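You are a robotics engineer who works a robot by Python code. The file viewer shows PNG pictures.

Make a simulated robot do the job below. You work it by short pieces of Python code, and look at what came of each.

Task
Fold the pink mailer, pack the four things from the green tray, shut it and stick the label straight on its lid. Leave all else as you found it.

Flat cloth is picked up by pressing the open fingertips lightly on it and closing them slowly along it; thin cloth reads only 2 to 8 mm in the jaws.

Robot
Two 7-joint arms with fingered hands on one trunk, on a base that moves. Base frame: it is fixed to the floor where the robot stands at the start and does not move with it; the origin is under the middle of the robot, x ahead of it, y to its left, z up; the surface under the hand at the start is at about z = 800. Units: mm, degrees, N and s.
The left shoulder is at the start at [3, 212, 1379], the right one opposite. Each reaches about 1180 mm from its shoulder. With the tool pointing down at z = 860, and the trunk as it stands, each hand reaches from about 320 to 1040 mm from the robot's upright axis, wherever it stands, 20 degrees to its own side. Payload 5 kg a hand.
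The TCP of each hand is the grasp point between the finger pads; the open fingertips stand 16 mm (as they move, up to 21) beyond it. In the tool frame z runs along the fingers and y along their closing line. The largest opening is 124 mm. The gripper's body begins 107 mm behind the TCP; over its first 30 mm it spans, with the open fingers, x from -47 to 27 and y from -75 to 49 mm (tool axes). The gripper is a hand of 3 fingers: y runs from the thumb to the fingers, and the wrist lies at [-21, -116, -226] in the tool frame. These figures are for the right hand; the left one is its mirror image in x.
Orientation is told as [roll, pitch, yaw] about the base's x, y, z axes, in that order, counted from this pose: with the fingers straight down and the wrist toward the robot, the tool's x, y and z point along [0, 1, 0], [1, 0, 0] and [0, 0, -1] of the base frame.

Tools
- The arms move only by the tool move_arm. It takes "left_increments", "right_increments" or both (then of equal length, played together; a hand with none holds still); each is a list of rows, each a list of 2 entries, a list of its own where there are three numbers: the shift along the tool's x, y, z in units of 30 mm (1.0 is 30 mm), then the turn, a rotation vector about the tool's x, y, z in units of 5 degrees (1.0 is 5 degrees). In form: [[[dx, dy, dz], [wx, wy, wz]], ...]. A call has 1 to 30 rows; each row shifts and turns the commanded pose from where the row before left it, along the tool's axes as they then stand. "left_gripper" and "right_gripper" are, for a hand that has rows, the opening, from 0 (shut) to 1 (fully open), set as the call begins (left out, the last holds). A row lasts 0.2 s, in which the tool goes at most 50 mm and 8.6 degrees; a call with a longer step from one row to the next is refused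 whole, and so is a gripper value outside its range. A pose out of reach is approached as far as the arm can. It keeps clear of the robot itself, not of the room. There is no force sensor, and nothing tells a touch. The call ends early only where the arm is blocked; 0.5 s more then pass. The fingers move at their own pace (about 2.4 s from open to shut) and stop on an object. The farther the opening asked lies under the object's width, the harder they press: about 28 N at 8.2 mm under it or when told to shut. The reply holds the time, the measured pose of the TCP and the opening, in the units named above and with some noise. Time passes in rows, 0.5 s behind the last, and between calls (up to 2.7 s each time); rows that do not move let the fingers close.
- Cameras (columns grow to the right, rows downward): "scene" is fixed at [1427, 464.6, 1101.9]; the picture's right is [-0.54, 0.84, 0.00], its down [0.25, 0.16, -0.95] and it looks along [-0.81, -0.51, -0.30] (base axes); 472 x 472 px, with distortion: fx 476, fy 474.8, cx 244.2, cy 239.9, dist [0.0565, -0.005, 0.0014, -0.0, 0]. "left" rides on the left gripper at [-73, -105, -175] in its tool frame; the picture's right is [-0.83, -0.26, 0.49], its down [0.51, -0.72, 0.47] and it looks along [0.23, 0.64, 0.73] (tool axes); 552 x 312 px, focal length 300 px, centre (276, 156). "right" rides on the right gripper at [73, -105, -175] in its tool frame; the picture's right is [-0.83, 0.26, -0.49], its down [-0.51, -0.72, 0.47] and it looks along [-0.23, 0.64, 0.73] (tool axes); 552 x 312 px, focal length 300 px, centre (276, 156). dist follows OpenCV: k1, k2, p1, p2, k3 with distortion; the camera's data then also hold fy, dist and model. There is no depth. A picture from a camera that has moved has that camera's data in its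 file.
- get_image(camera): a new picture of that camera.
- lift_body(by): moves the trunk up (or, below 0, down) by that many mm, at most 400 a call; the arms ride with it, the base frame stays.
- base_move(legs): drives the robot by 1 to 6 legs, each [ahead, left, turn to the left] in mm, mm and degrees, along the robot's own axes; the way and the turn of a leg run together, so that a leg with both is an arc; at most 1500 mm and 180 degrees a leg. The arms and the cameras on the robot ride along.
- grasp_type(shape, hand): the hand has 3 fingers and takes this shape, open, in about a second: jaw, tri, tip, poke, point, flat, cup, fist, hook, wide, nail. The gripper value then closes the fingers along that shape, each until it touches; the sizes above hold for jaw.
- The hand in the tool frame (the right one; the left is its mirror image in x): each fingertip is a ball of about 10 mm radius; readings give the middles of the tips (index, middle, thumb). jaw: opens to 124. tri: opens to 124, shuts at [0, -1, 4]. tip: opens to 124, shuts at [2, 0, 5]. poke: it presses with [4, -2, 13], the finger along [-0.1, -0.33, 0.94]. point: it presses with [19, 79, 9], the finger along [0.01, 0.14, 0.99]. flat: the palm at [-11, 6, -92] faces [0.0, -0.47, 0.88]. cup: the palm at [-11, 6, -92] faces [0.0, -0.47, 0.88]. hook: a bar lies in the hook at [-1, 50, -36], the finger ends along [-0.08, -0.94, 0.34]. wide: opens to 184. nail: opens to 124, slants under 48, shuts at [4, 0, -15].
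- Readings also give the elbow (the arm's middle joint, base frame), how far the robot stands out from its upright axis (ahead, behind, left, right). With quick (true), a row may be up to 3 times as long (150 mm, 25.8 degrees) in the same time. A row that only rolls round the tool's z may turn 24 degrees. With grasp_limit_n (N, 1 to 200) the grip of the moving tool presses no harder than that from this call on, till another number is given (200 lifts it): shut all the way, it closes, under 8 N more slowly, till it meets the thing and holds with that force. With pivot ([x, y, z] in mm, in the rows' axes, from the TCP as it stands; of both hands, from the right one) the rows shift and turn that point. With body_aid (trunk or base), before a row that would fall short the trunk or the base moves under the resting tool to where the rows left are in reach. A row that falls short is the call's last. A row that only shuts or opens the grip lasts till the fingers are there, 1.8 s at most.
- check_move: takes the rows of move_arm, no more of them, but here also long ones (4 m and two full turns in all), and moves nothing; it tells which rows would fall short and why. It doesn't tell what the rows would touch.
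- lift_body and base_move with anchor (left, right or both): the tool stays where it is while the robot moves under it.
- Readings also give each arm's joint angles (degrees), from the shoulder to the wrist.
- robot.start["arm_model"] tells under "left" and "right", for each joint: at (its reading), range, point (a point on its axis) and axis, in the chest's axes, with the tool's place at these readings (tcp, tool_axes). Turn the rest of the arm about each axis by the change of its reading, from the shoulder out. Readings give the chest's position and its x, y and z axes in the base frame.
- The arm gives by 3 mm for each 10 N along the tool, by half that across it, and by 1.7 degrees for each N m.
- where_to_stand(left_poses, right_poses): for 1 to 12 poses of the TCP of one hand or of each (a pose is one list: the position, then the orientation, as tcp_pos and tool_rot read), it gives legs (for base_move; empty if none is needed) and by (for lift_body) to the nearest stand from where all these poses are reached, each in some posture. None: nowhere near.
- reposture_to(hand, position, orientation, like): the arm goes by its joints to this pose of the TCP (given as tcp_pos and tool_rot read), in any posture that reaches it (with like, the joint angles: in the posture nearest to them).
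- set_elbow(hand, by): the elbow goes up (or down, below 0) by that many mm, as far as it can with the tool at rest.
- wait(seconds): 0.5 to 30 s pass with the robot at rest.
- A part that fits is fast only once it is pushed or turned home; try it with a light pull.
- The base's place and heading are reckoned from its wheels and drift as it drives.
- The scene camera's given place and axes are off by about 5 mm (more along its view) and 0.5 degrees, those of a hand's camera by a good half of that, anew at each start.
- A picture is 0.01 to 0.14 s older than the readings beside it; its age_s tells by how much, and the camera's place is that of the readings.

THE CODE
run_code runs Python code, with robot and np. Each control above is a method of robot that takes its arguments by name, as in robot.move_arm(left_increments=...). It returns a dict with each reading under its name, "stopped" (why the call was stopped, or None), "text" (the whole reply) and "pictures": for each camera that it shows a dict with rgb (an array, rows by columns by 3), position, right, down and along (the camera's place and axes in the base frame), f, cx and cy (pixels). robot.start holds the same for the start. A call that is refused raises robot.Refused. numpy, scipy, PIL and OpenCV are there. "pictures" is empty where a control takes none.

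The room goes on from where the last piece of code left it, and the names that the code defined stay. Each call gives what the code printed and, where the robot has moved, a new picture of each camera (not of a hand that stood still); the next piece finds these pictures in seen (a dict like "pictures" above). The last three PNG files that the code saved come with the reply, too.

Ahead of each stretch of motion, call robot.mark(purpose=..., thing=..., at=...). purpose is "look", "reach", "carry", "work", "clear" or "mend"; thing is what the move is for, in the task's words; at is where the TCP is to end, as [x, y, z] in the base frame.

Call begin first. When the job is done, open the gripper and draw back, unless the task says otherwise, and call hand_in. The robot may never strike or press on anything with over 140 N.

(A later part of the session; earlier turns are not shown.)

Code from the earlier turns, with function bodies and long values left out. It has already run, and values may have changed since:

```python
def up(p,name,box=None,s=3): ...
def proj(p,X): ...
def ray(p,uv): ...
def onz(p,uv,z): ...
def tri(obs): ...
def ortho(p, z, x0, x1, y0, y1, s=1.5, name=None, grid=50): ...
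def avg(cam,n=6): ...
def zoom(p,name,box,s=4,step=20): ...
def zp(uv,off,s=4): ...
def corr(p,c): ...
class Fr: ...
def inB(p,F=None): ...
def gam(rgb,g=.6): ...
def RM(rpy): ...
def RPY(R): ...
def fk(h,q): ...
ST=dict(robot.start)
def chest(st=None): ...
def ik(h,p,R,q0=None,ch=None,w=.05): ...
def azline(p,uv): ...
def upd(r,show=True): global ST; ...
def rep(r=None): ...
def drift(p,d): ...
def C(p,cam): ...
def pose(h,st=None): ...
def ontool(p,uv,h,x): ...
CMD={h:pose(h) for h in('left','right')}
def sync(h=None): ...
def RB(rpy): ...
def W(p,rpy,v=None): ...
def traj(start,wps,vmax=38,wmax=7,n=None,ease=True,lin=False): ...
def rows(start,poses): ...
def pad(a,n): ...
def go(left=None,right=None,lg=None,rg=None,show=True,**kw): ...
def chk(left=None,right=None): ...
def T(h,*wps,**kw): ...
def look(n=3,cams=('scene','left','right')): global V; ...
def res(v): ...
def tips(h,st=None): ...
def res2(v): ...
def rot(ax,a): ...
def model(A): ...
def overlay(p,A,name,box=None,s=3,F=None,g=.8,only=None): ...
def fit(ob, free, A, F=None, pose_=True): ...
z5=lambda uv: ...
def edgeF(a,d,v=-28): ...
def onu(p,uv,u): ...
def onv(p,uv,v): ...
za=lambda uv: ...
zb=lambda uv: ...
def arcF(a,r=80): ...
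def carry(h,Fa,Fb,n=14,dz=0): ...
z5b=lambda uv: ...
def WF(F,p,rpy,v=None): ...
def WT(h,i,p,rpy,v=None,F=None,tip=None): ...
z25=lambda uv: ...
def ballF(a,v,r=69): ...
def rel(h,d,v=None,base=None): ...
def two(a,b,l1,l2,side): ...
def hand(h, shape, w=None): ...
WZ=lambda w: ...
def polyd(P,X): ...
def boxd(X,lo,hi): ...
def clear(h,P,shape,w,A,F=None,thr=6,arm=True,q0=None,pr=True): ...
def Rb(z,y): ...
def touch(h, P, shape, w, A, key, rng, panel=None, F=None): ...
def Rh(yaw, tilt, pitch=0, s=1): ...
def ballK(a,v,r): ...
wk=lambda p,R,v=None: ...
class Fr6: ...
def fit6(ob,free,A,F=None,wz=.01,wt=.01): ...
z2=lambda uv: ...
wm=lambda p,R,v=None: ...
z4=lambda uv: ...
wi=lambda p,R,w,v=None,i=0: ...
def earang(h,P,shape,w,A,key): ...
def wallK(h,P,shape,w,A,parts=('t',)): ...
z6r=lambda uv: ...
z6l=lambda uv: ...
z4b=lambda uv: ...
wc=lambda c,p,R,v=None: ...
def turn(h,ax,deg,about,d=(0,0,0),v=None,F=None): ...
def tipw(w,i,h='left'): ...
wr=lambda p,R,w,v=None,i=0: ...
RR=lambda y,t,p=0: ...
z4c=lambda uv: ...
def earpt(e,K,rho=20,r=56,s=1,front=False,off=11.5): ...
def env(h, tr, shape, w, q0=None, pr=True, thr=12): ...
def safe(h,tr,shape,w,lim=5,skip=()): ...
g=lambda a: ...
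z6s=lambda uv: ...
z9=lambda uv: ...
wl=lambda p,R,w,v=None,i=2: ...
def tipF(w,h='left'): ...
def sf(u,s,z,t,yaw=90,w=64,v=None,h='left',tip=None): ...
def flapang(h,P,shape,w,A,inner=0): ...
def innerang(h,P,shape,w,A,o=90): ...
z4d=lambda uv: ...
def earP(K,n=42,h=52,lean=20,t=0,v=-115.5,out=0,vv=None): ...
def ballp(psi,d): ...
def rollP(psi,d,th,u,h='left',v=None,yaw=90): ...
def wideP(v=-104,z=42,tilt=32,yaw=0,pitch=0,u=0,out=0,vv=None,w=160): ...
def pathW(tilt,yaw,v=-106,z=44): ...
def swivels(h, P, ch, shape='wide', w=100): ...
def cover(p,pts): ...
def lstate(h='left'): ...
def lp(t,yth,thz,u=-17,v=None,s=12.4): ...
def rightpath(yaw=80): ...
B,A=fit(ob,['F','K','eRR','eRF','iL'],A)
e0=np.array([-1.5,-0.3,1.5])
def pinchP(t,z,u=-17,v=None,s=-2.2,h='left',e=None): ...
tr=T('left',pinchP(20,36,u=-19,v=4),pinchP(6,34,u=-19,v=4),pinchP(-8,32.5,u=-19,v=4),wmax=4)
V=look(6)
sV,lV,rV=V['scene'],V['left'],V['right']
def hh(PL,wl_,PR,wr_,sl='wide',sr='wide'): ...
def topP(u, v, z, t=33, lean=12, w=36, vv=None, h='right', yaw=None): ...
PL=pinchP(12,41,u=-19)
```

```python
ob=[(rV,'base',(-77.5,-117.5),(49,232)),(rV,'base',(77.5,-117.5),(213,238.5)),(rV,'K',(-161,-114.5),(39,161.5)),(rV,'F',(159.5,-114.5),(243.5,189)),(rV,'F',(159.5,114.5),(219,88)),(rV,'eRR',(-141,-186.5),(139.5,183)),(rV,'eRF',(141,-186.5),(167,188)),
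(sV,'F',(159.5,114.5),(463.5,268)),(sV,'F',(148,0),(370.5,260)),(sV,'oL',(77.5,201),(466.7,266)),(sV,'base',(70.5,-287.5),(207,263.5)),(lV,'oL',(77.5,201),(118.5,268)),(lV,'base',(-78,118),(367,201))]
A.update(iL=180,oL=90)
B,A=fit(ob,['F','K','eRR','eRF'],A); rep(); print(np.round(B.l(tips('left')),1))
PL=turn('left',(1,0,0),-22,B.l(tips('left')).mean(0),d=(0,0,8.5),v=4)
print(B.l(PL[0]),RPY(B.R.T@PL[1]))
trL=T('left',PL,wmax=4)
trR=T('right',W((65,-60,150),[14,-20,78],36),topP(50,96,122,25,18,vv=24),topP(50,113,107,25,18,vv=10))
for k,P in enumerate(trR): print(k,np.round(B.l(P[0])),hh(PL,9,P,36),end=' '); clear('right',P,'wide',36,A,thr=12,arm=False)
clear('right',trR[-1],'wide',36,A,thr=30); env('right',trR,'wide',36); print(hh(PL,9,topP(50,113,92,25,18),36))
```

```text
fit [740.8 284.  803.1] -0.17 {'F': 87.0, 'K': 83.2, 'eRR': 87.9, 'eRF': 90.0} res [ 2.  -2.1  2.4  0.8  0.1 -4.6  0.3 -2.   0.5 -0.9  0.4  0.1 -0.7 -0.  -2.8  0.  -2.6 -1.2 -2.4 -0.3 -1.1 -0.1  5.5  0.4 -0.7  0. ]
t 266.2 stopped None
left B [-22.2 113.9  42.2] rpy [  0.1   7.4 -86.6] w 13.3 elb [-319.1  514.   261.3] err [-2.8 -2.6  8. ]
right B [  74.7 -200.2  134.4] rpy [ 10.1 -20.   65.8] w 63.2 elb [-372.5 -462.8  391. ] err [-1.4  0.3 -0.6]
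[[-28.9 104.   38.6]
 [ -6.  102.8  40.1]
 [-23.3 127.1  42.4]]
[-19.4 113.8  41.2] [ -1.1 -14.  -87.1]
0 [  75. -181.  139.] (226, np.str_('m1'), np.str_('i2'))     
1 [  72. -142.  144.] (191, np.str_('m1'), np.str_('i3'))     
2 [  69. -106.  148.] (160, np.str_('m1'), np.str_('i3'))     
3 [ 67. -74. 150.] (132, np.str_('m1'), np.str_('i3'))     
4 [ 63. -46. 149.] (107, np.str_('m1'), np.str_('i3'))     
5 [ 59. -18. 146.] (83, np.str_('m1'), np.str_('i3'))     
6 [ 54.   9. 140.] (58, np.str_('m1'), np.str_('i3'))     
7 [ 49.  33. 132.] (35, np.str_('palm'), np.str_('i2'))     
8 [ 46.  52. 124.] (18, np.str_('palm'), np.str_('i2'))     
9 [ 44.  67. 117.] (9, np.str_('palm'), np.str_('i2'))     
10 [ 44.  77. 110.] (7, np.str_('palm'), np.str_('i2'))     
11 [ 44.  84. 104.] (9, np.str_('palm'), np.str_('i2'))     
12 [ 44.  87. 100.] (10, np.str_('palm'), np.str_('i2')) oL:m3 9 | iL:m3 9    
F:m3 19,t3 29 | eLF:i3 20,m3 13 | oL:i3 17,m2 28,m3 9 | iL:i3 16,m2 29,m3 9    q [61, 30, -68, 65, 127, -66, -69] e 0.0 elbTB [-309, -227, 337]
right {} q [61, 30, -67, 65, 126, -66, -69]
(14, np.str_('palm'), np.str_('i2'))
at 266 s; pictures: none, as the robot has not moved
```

```python
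PL=turn('left',(1,0,0),-28,B.l(tips('left')).mean(0),d=(0,0,0),v=4)
PL=(B.w([-19.4,115.6,40.5]),PL[1],4)
trL=T('left',PL,wmax=4)
trR=T('right',W((68,-60,150),[15,-20,78],36),topP(53,92,126,25,19,vv=24),topP(50,113,112,25,19,vv=10))
print(min(hh(PL,9,P,36)[0] for P in trR),hh(PL,9,topP(50,113,92,25,19),36))
robot.mark(purpose='reach',thing="pink mailer: the top of its left wall",at=trR[-1][0].tolist())
go(trL,trR,rg=36/184,grasp_limit_n=7)
V=look(6); sV,lV,rV=V['scene'],V['left'],V['right']
print(np.round(B.l(tips('left')),1),np.round(B.l(tips('right')),1))
zoom(sV,'/tmp/a.png',(400,190,472,300),9)
```

```text
9 (15, np.str_('palm'), np.str_('i2'))
t 269.2 stopped None
left B [-22.  114.3  42.5] rpy [ -1.2 -20.2 -86.7] w 12.5 elb [-381.9  535.1  224.3] err [-2.6 -1.3  2. ]
right B [ 43.8  87.3 105. ] rpy [ 20.8 -23.6  81.1] w 36.6 elb [-270.7 -316.9  336.4] err [-0.2  0.8 -0.3]
[[-30.1 100.9  42.3]
 [ -5.5  99.9  44. ]
 [-23.  126.1  36.6]] [[ 38.2 114.9 113.7]
 [ 61.5 114.7 106.2]
 [ 39.2  62.9  89.9]]
at 269 s; pictures: scene, right, left, a.png
```

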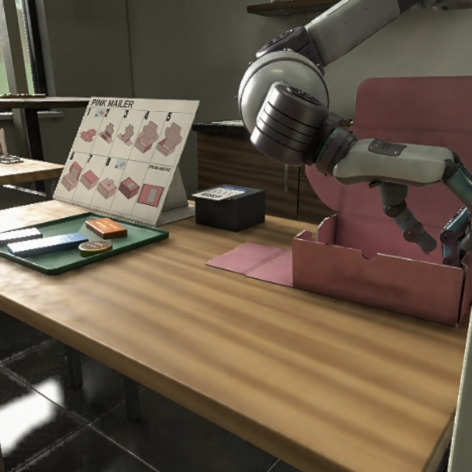

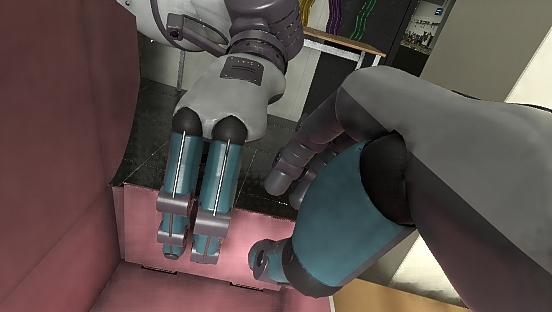

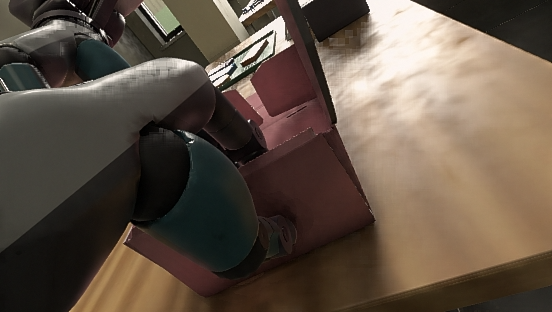

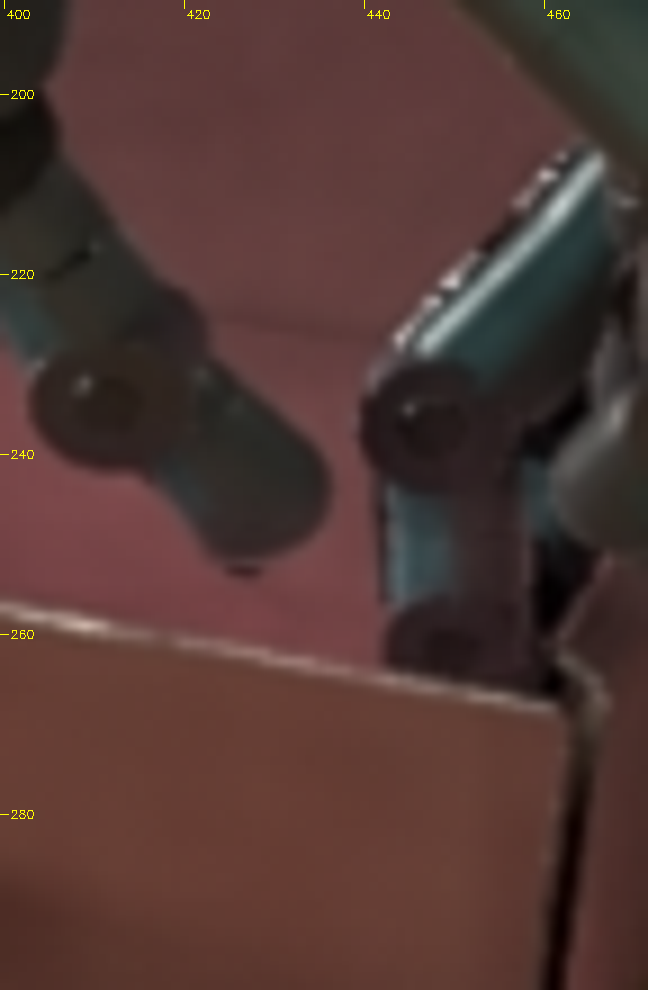

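```python
tr=T('right',rel('right',(-1,-4,-4),v=4),rel('right',(-1,-4,-19),v=3))
robot.mark(purpose='work',thing="pink mailer: press the left wall's top down till its tabs click",at=tr[-1][0].tolist())
go(None,tr,grasp_limit_n=200)
V=look(6); sV,lV,rV=V['scene'],V['left'],V['right']
print(np.round(B.l(tips('left')),1),np.round(B.l(tips('right')),1),ST['right_fingertips'])
zoom(sV,'/tmp/a.png',(420,215,472,300),12); zoom(rV,'/tmp/b.png',(100,150,340,312),6); zoom(lV,'/tmp/c.png',(240,100,400,260),6)
```

```text
t 271.3 stopped None
left B [-22.3 114.3  42.3] rpy [ -1.2 -20.2 -86.7] w 12.5 elb [-381.9  535.1  224.3] err [-2.9 -1.3  1.8]
right B [42.  84.3 89.2] rpy [ 20.4 -24.2  81.4] w 38.9 elb [-273.2 -308.2  328.5] err [-1.   1.8  2.9]
[[-30.4 100.9  42.1]
 [ -5.8  99.9  43.8]
 [-23.3 126.1  36.4]] [[ 36.2 111.8  98.1]
 [ 59.3 113.5  91.7]
 [ 37.6  60.   73.8]] [[8.3, 27.7, 5.9], [-15.6, 29.7, 5.5], [-0.7, -28.8, 3.9]]
at 271 s; pictures: scene, right, a.png, b.png, c.png
```

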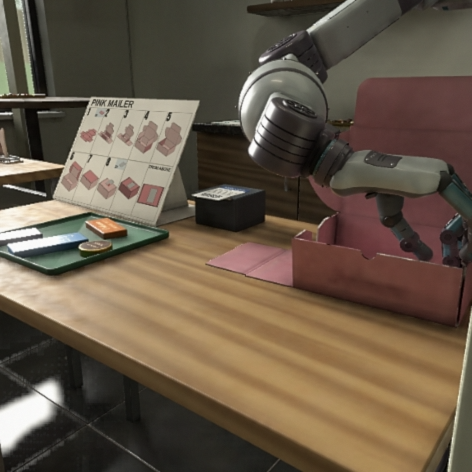

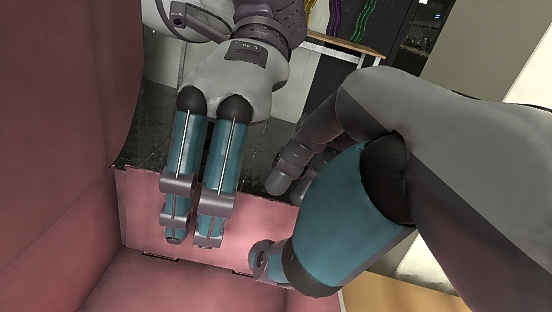

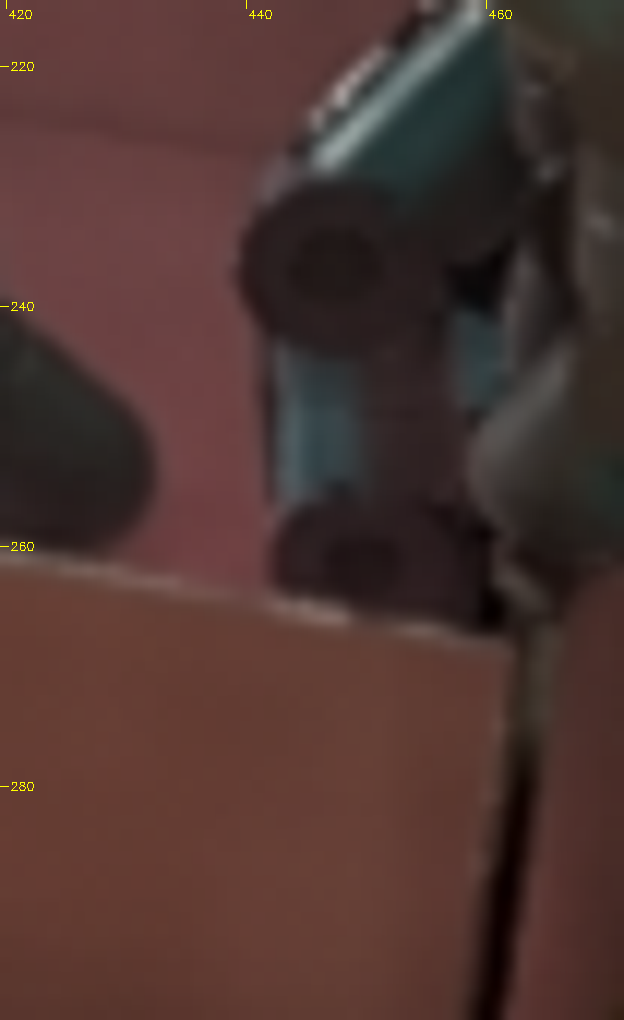

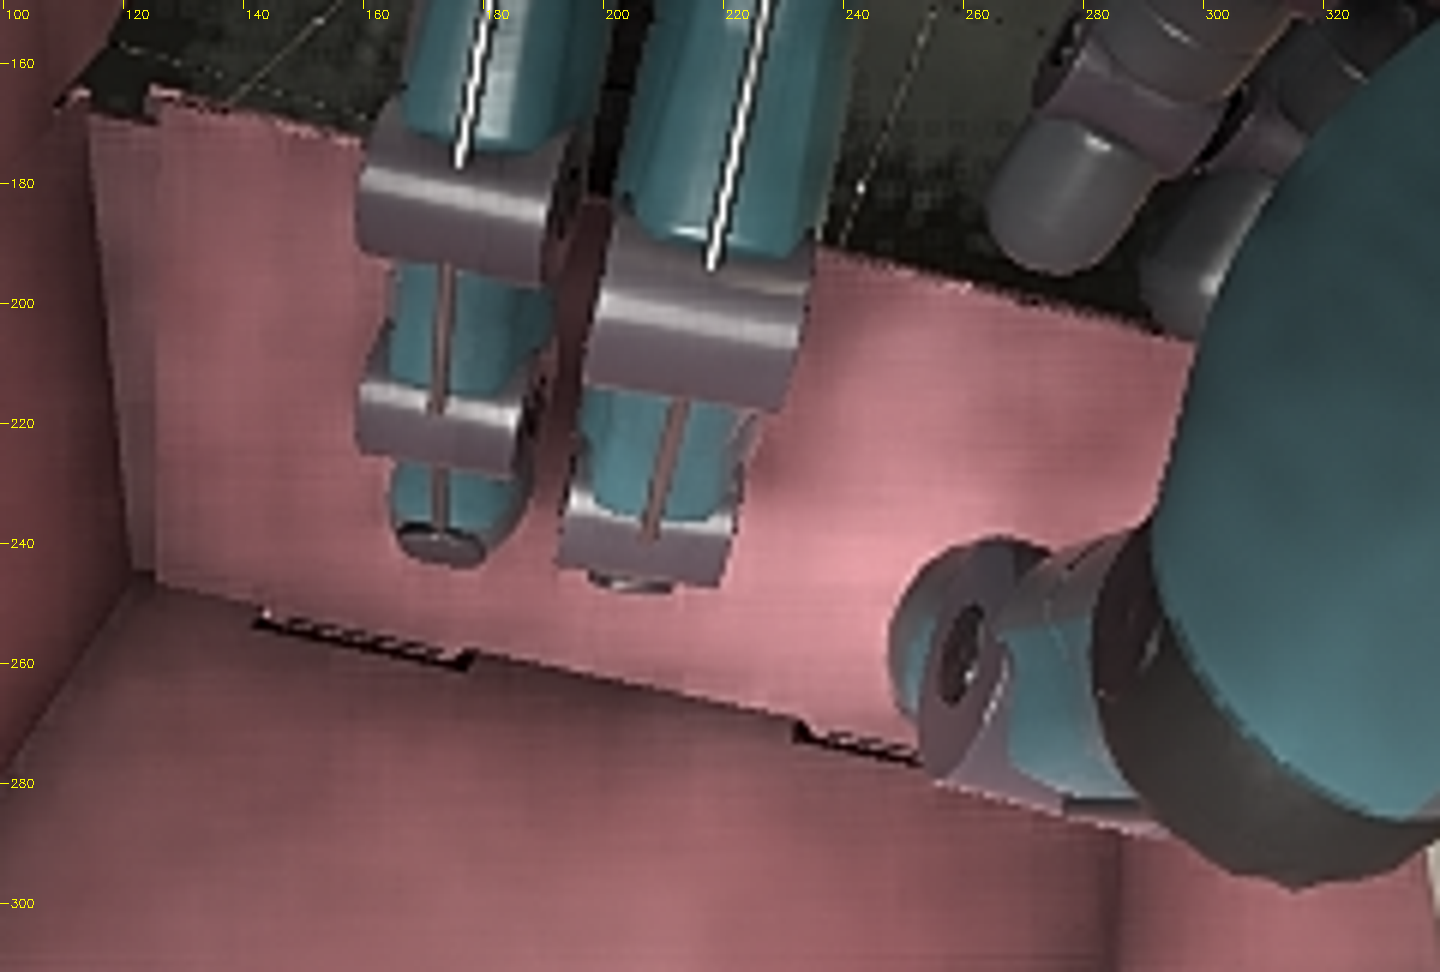

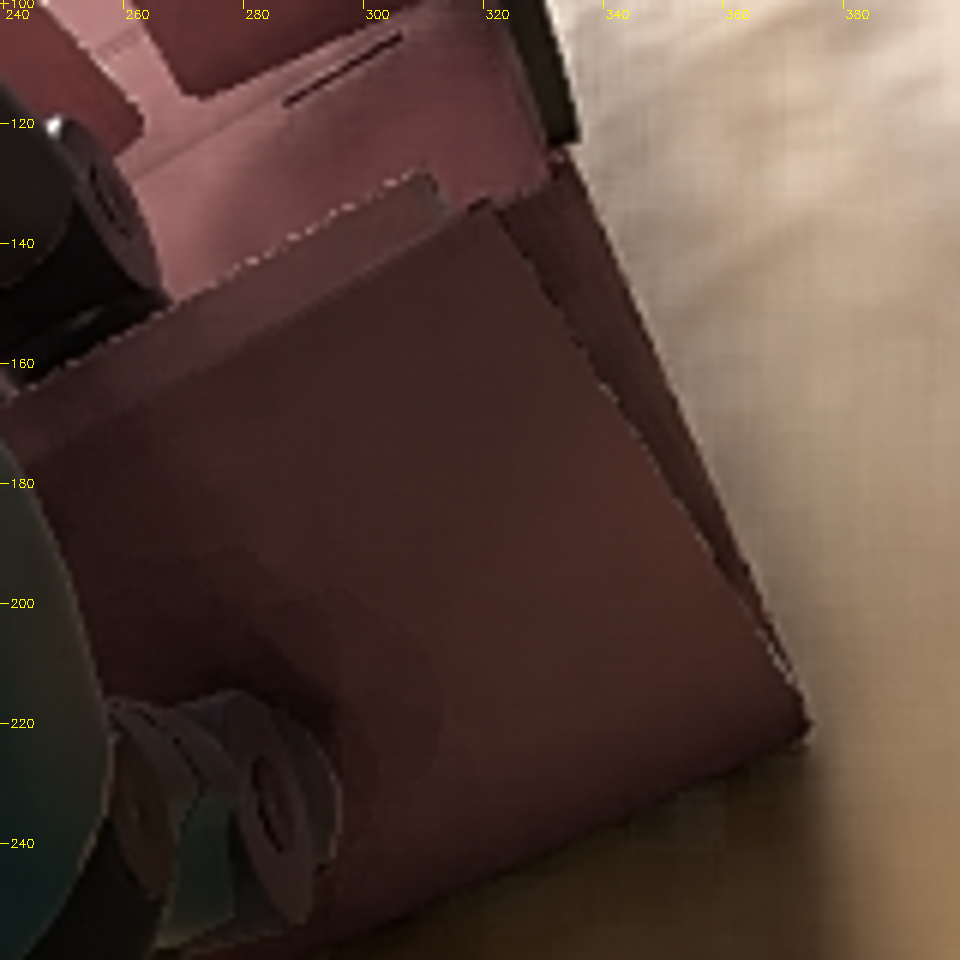

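```python
s0,r0,l0=sV,rV,lV
tr=T('right',rel('right',(-1,-2.5,-7.5),v=2.5))
go(None,tr)
V=look(6); sV,lV,rV=V['scene'],V['left'],V['right']
print(np.round(B.l(tips('left')),1),np.round(B.l(tips('right')),1),ST['right_fingertips'])
zoom(sV,'/tmp/a.png',(420,215,472,300),12); zoom(rV,'/tmp/b.png',(100,150,340,312),6); zoom(lV,'/tmp/c.png',(240,100,400,260),6)
```

```text
t 272.8 stopped None
left B [-21.2 114.9  42.9] rpy [ -1.1 -20.2 -86.7] w 12.5 elb [-380.   535.7  221.5] err [-1.8 -0.7  2.4]
right B [42.9 84.7 88.7] rpy [ 20.2 -25.2  81.7] w 38.5 elb [-277.3 -308.   325.1] err [0.9 4.7 9.9]
[[-29.3 101.5  42.7]
 [ -4.7 100.5  44.4]
 [-20.3 125.9  36.5]] [[ 37.  112.1  98.1]
 [ 61.  115.1  93.3]
 [ 38.7  60.7  72.9]] [[8.3, 27.7, 5.9], [-16.1, 31.5, 4.5], [-0.7, -28.8, 3.9]]
at 273 s; pictures: scene, a.png, b.png, c.png
```

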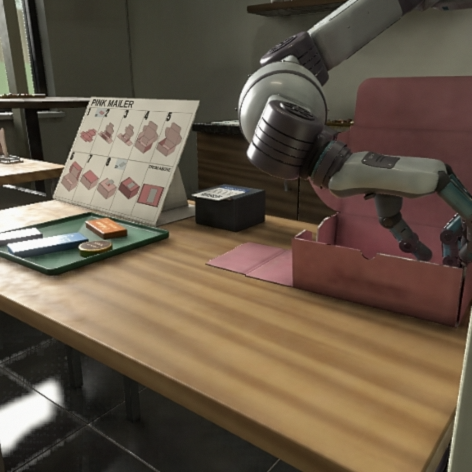

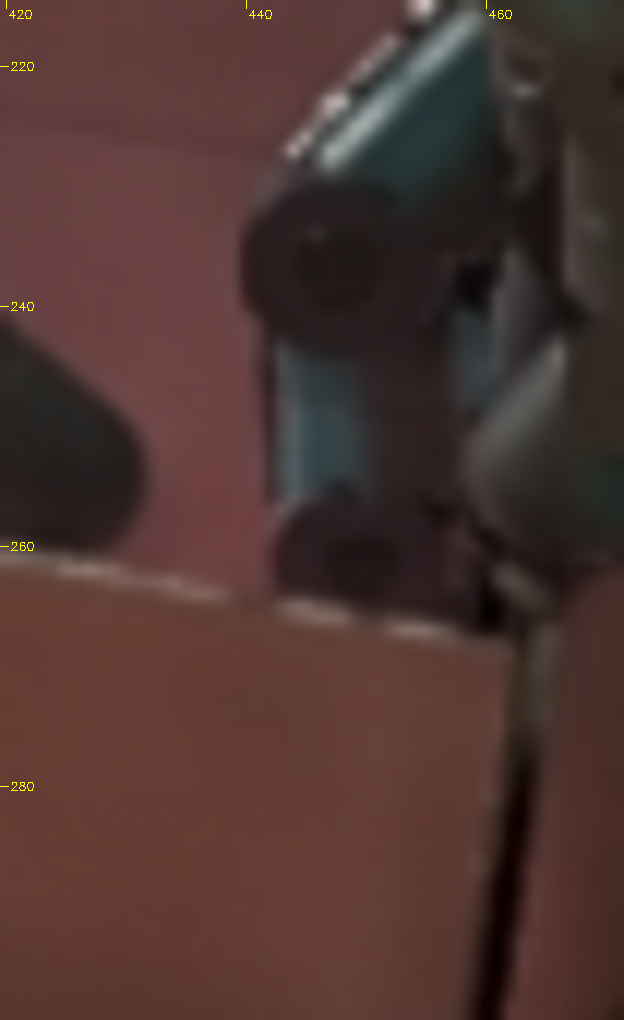

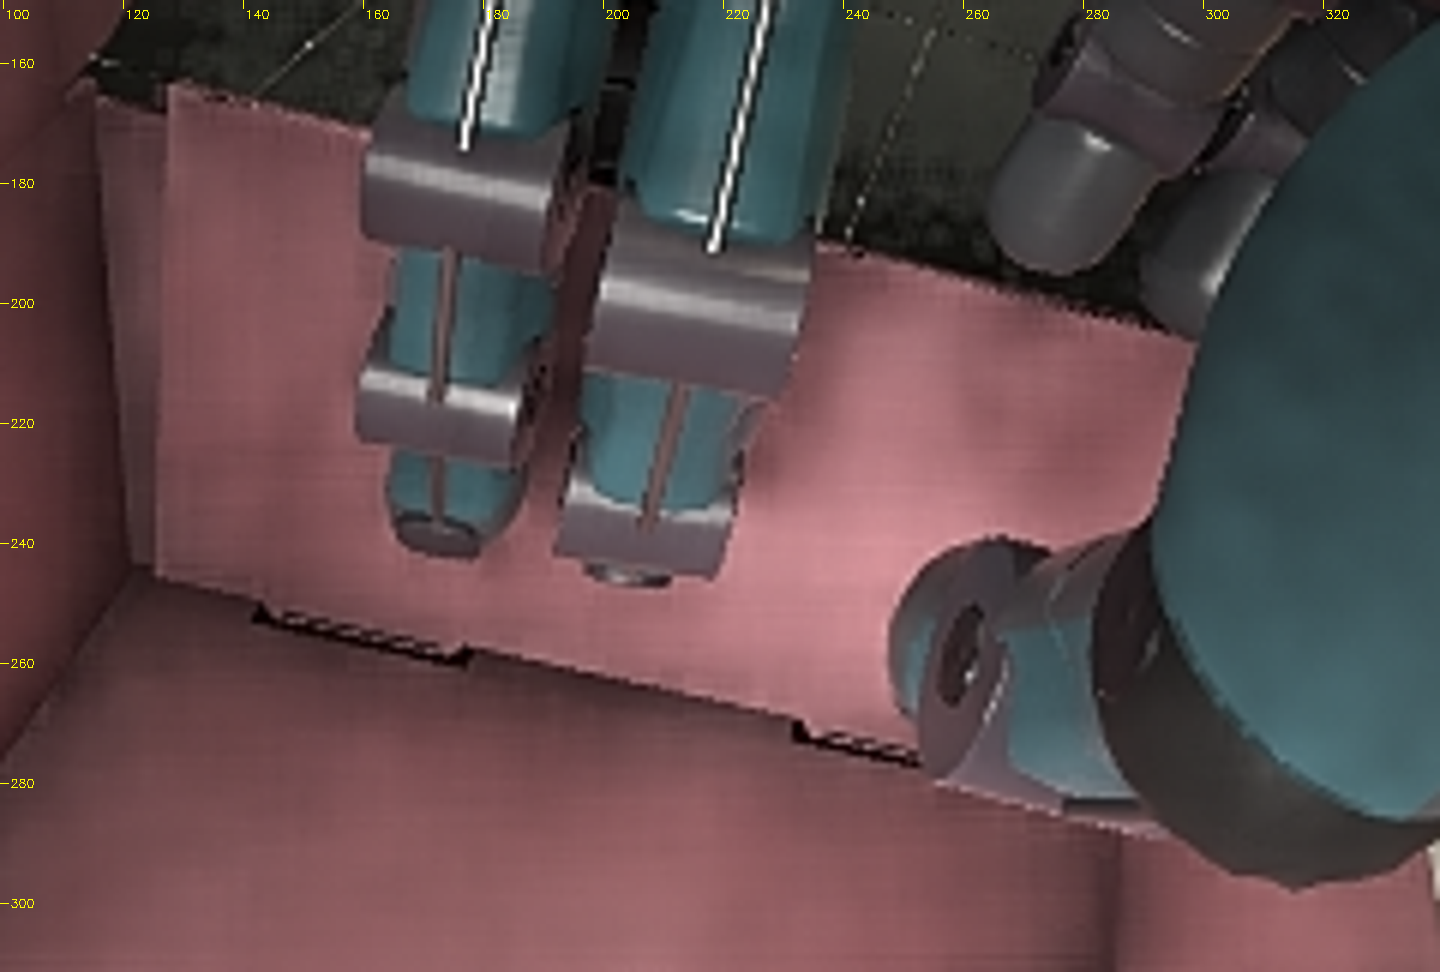

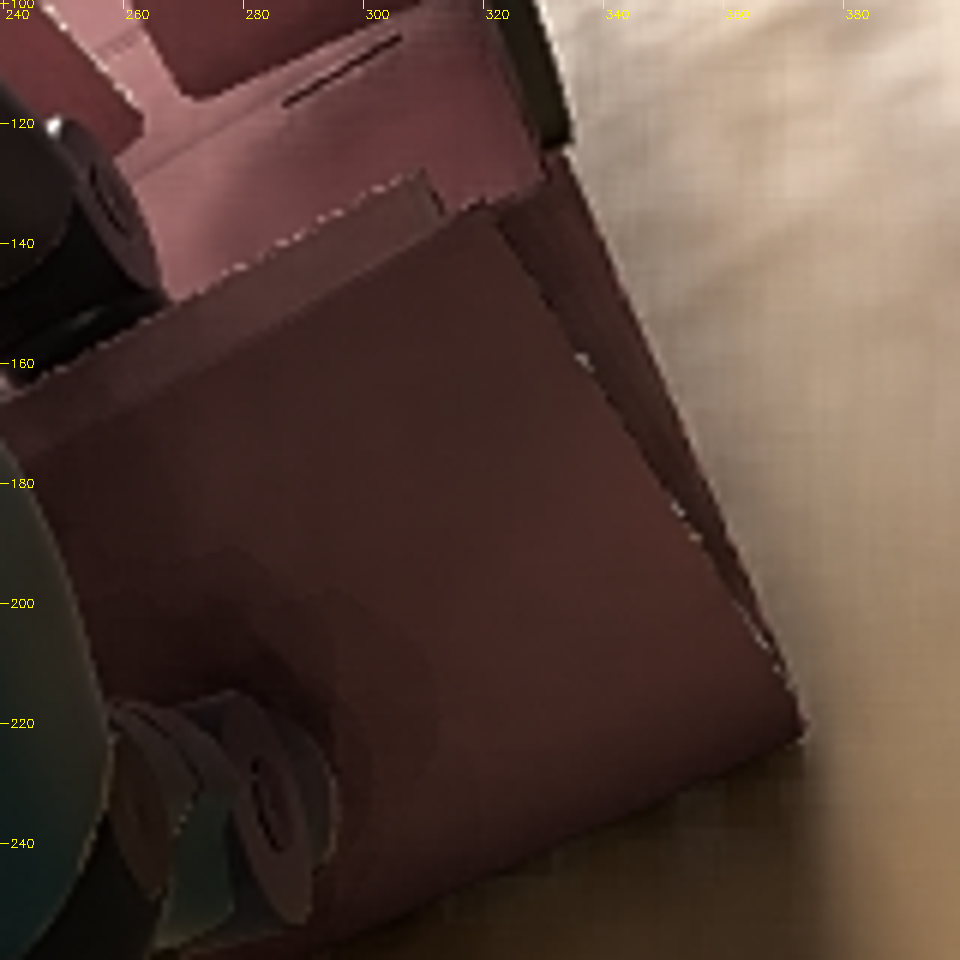

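```python
zoom(lV,'/tmp/a.png',(110,205,230,305),10)
def onplane(p,uv,ax,val,F=None):
    F=F or B; o=F.l(p['position']); d=F.R.T@ray(p,uv); return o+d*(val-o[ax])/d[ax]
for n,uv,v in [('back top',(331.5,124),114.5),('outer top rear',(320.5,132.5),117),('base rear',(373.5,221),117),('ridge',(309.5,127.5),110.5),('strip root',(313.5,135),116)]:
    print(n,np.round(onplane(lV,uv,1,v),1))
for n,uv,v in [('inner top rear',(127.5,163.5),110),('inner bottom rear',(125.5,245.5),110),('slot',(141.5,253.5),109),('slot',(177,261),109),('ear top',(117,166),112.5),('ear/base',(122,244.5),112.5)]:
    print(n,np.round(onplane(rV,uv,1,v),1),np.round(onplane(rV,uv,2,1.35),1))
print(np.round(B.l(rV['position'])),np.round(B.l(lV['position'])))
```

```text
back top [-87.7 114.5  83.7]
outer top rear [-80.  117.   83.8]
base rear [-78.  117.   -0.3]
ridge [-75.4 110.5  86.7]
strip root [-75.7 116.   84.1]
inner top rear [-76. 110.  87.] [-132.5  240.5    1.3]
inner bottom rear [-72.9 110.    4. ] [-73.9 112.5   1.3]
slot [-58.2 109.   -0.1] [-57.7 107.7   1.3]
slot [-26.7 109.    0.4] [-26.5 108.1   1.3]
ear top [-84.8 112.5  80.8] [-140.1  229.6    1.3]
ear/base [-77.1 112.5   1.6] [-77.1 112.7   1.3]
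[ 10. -89. 218.] [-98. 268. 170.]
at 273 s; pictures: a.png
```

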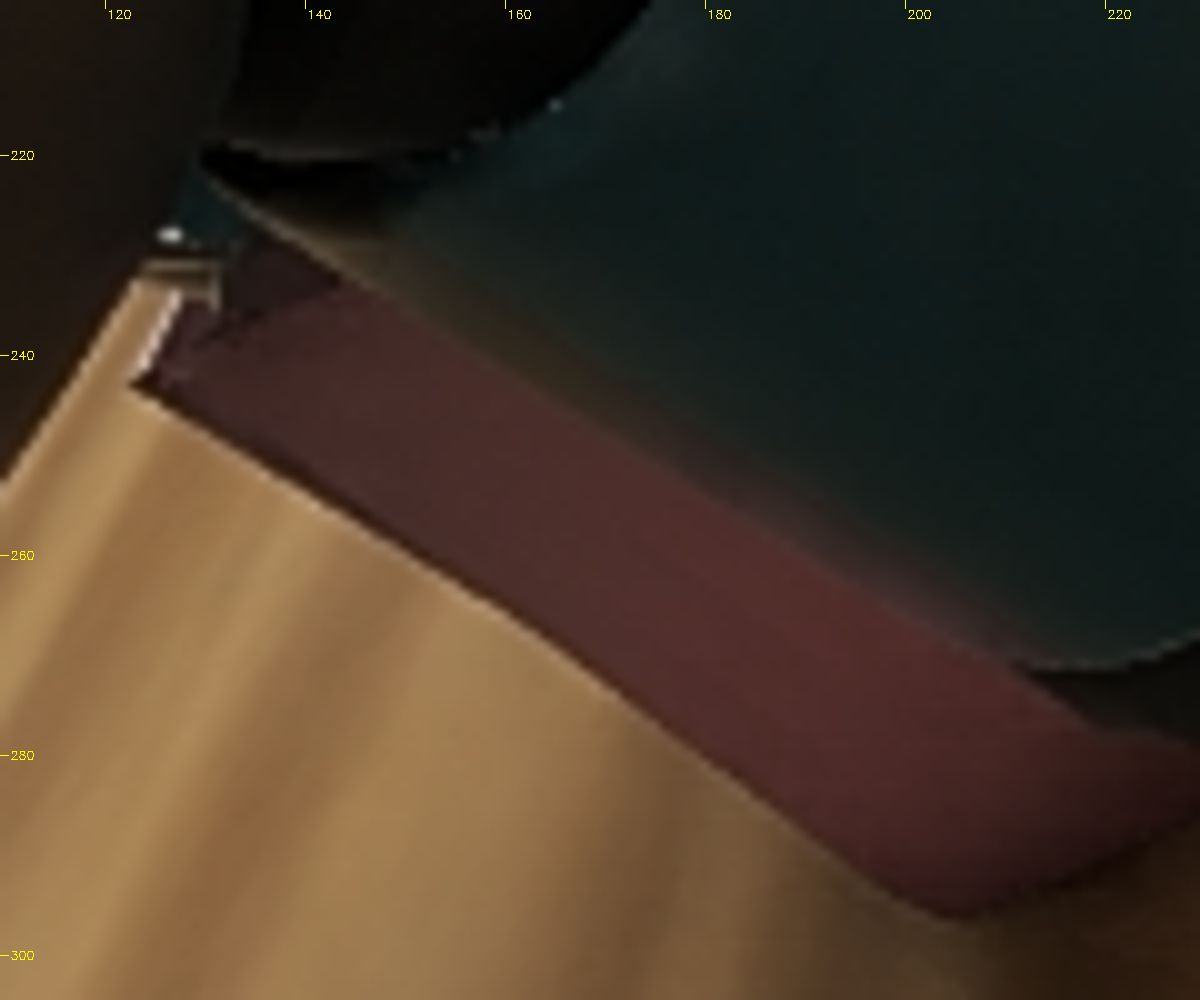

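```python
A.update(F=85.5,K=85.5)
R0=B.R.T@CMD['right'][1]
tr=T('right',wr((42,108,124),R0,36,14),wr((85,96,126),R0,36,22),wr((104,88,104),R0,36,18),wr((102,85,74),R0,36,14),wr((96,85,72),R0,36,5),wr((84.5,85,72),R0,36,4))
for k,P in enumerate(tr): print(k,np.round(B.l(P[0])),hh(CMD['left'],9,P,36)[0],end=' '); clear('right',P,'wide',36,A,thr=5,arm=False)
clear('right',tr[-1],'wide',36,A,thr=15); safe('right',tr,'wide',36); chk(None,tr)
```

```text
0 [42. 81. 89.] 14 eLF:m3 3 | oL:m3 2 | iL:m3 -2    
1 [ 44.  82. 105.] 11     
2 [ 47.  82. 113.] 12     
3 [ 62.  78. 115.] 27     
4 [ 87.  71. 115.] 53     
5 [102.  65. 109.] 69 F:t3 5    
6 [109.  62.  93.] 80     
7 [109.  60.  77.] 81     
8 [108.  59.  64.] 82     
9 [104.  59.  62.] 78 F:i3 4,t3 4    
10 [99. 59. 62.] 74 F:i3 -1,t2 4,t3 -0    
11 [95. 59. 62.] 70 F:i2 4,i3 -5,t1 1,t2 0,t3 -4    
12 [92. 59. 62.] 66 F:i2 2,i3 -8,t1 -2,t2 -3,t3 -8    
13 [90. 59. 62.] 64 F:i2 1,i3 -10,t1 -3,t2 -5,t3 -10    
F:i2 1,i3 -10,m3 14,t1 -3,t2 -5,t3 -10 | eLF:i2 14 | iL:i2 15    q [62, 23, -66, 46, 128, -74, -78] e 0.0 elbTB [-290, -168, 335]
right {} q [62, 23, -66, 46, 128, -74, -78]
every row is in reach
right fingertips at the last pose, as now bent (base frame): [[826.0, 370.0, 873.0], [849.0, 373.0, 866.0], [826.0, 317.0, 850.0]]
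at 273 s; pictures: scene
```

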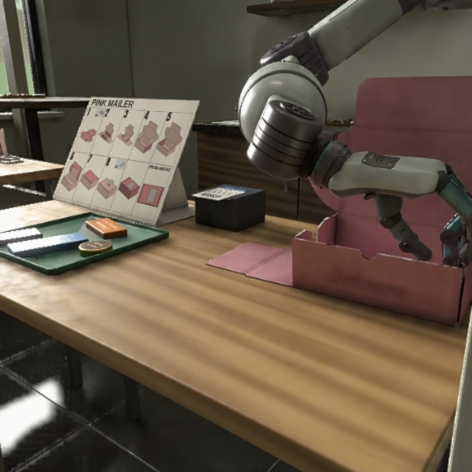

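```python
R1=rot((0,0,1),9)@R0
tr=T('right',wr((42,108,126),R0,36,14),wr((85,106,130),R0,36,22),wr((103,104,106),R1,36,18),wr((101,104,75),R1,36,14),wr((96,104,73),R1,36,5),wr((84.5,104,73),R1,36,4))
for k,P in enumerate(tr[3:]): print(k,np.round(B.l(P[0])),end=' '); clear('right',P,'wide',36,A,thr=5,arm=False)
safe('right',tr,'wide',36)
robot.mark(purpose='work',thing="pink mailer: push the front wall upright",at=tr[-1][0].tolist())
go(None,tr)
V=look(6); sV,lV,rV=V['scene'],V['left'],V['right']
print(np.round(B.l(tips('left')),1),np.round(B.l(tips('right')),1))
zoom(sV,'/tmp/a.png',(260,190,472,335),6); zoom(lV,'/tmp/b.png',(100,100,400,312),4.5)
```

```text
0 [ 60.  81. 118.]     
1 [ 86.  80. 119.]     
2 [102.  79. 114.]     
3 [112.  79.  97.]     
4 [112.  79.  82.]     
5 [111.  79.  67.]     
6 [108.  79.  63.] F:i3 4    
7 [103.  79.  63.] F:i3 -1 | eLF:i3 4    
8 [99. 79. 63.] F:i2 4,i3 -5,t3 4 | eLF:i3 1    
9 [96. 79. 63.] F:i2 2,i3 -8,t3 0 | eLF:i2 4,i3 -0 | iL:i3 4    
10 [94. 79. 63.] F:i2 1,i3 -10,t3 -2 | eLF:i2 3,i3 -1 | oL:i2 5,i3 4 | iL:i3 2    
right {} q [66, 14, -68, 31, 127, -85, -86]
t 276.1 stopped None
left B [-24.6 115.2  44.4] rpy [ -1.2 -20.1 -87.1] w 10.7 elb [-385.8  535.4  222.5] err [-5.2 -0.4  3.9]
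right B [94.6 78.4 62.7] rpy [ 20.6 -23.4  89.9] w 37.4 elb [-212.1 -196.8  353. ] err [ 0.7 -0.5  0.2]
[[-32.8 101.8  44.2]
 [ -8.6 100.1  45.8]
 [-27.1 125.8  37.6]] [[ 84.9 104.3  71.2]
 [107.9 107.2  64. ]
 [ 93.8  53.5  47.7]]
at 276 s; pictures: scene, right, a.png, b.png
```

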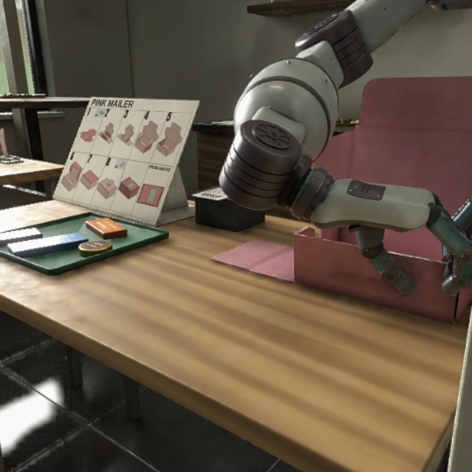

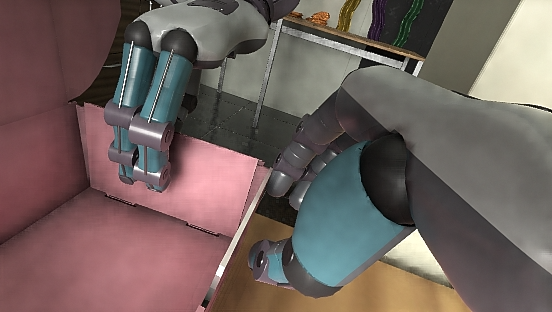

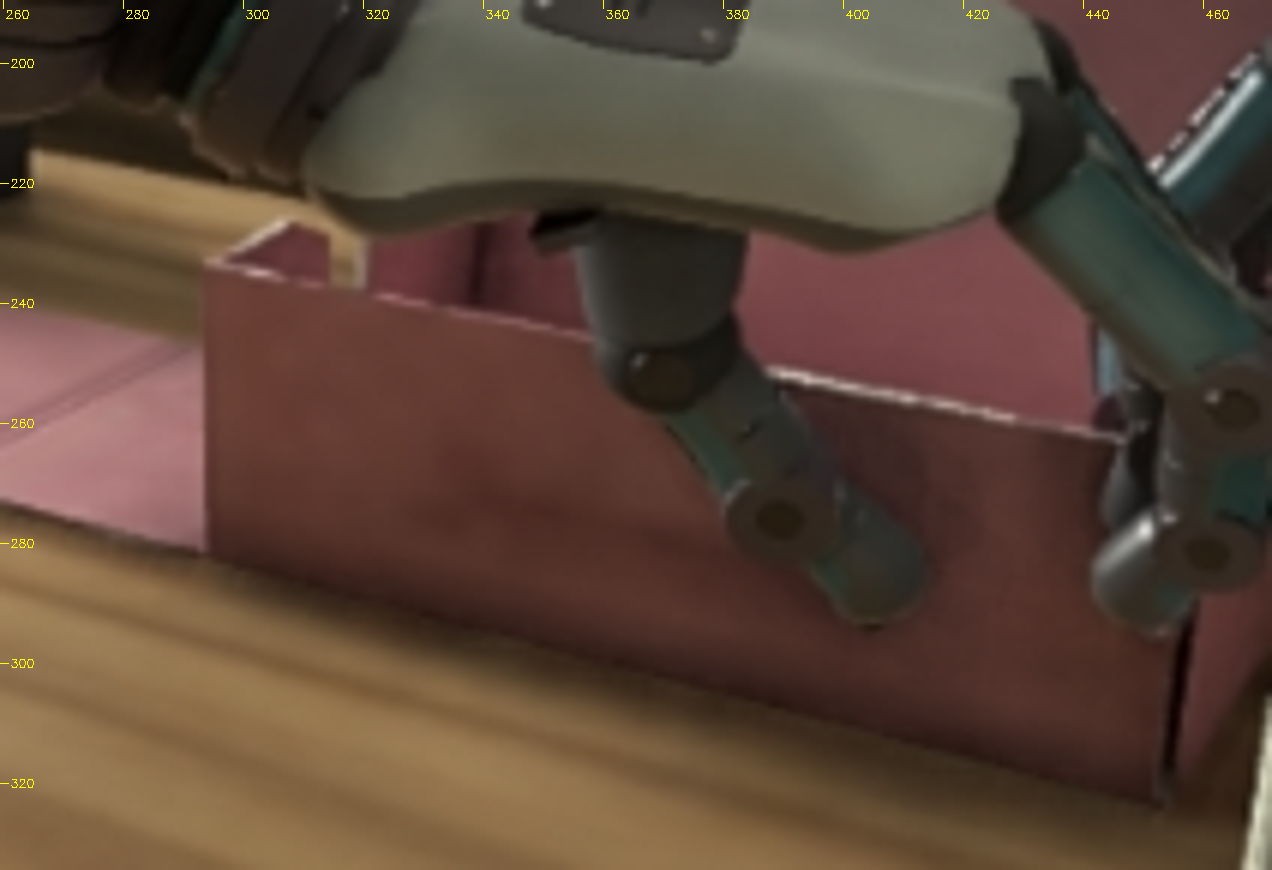

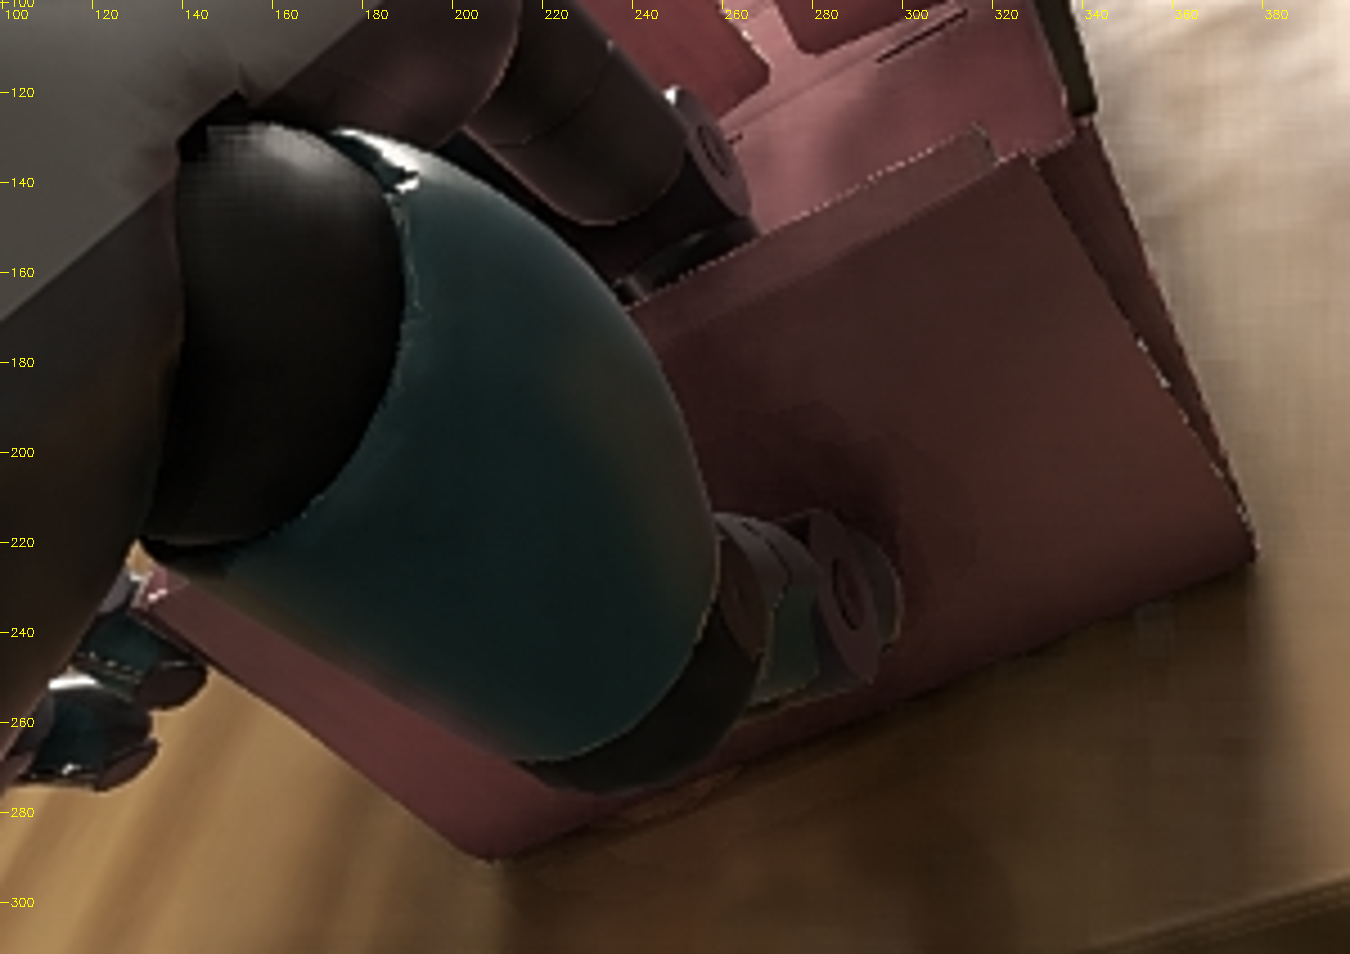

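```python
zoom(rV,'/tmp/a.png',(60,80,300,312),5)
ob=[(lV,'base',(-78,117.5),(378.5,223)),(lV,'base',(78,117.5),(209,291)),(lV,'oL',(-77.5,201),(327.5,133)),(lV,'K',(-161,114.5),(340,125)),(sV,'F',(159.5,-114.5),(294,233)),(sV,'F',(78,-116),(294,281.5)),(sV,'F',(78,115),(452.5,323.5)),(rV,'base',(-76.6,113),(89,187)),(rV,'iL',(70.5,287.5),(233,237))]
Bq,Aq=fit6(ob,['F','K'],A)
```

```text
fit6 shift [-8.8 -1.9  1.1] rot [ 0.2 -0.4 -2.1] {'F': 87.2, 'K': 84.4} res [ 2.7 -1.1 -1.9  1.  -0.7  1.1  0.3  0.6  0.2  0.3 -1.2  0.6 -2.6 -1.  -1.8 -1.4  1.6 -0. ]
at 276 s; pictures: a.png
```

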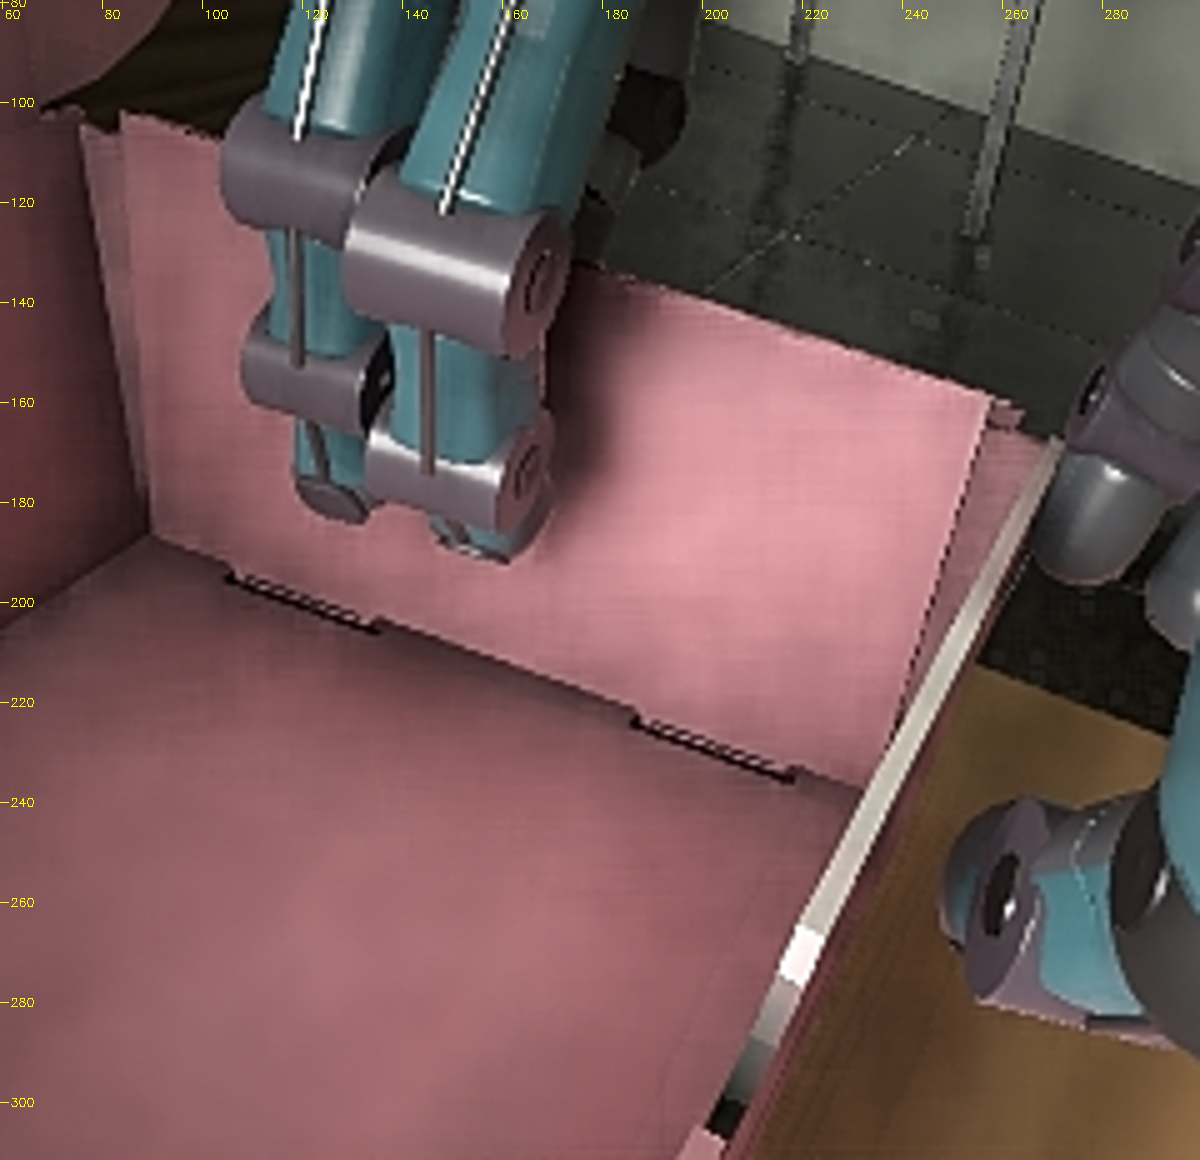

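```python
robot.mark(purpose='work',thing="pink mailer: check that the left wall's tabs hold",at=CMD['left'][0].tolist())
go([CMD['left'][:2]]*2,lg=19/184)
V=look(6); sV,lV,rV=V['scene'],V['left'],V['right']
print(np.round(B.l(tips('left')),1),np.round(B.l(tips('right')),1))
zoom(rV,'/tmp/a.png',(60,80,300,312),5); zoom(lV,'/tmp/b.png',(100,100,400,312),4.5)
```

```text
t 277.8 stopped None
left B [-21.3 115.5  43.6] rpy [ -1.1 -20.2 -86.8] w 20.2 elb [-382.7  538.1  222.8] err [-1.9 -0.1  3.1]
right B [93.4 78.9 61.8] rpy [ 20.8 -23.2  90.1] w 37.9 elb [-215.1 -195.6  347.4] err [-0.5  0.1 -0.7]
[[-28.9  96.4  46.1]
 [ -4.3  95.2  46.3]
 [-22.7 130.1  34.9]] [[ 83.3 105.8  72.1]
 [106.6 107.9  62.9]
 [ 92.7  54.   46.9]]
at 278 s; pictures: scene, left, a.png, b.png
```

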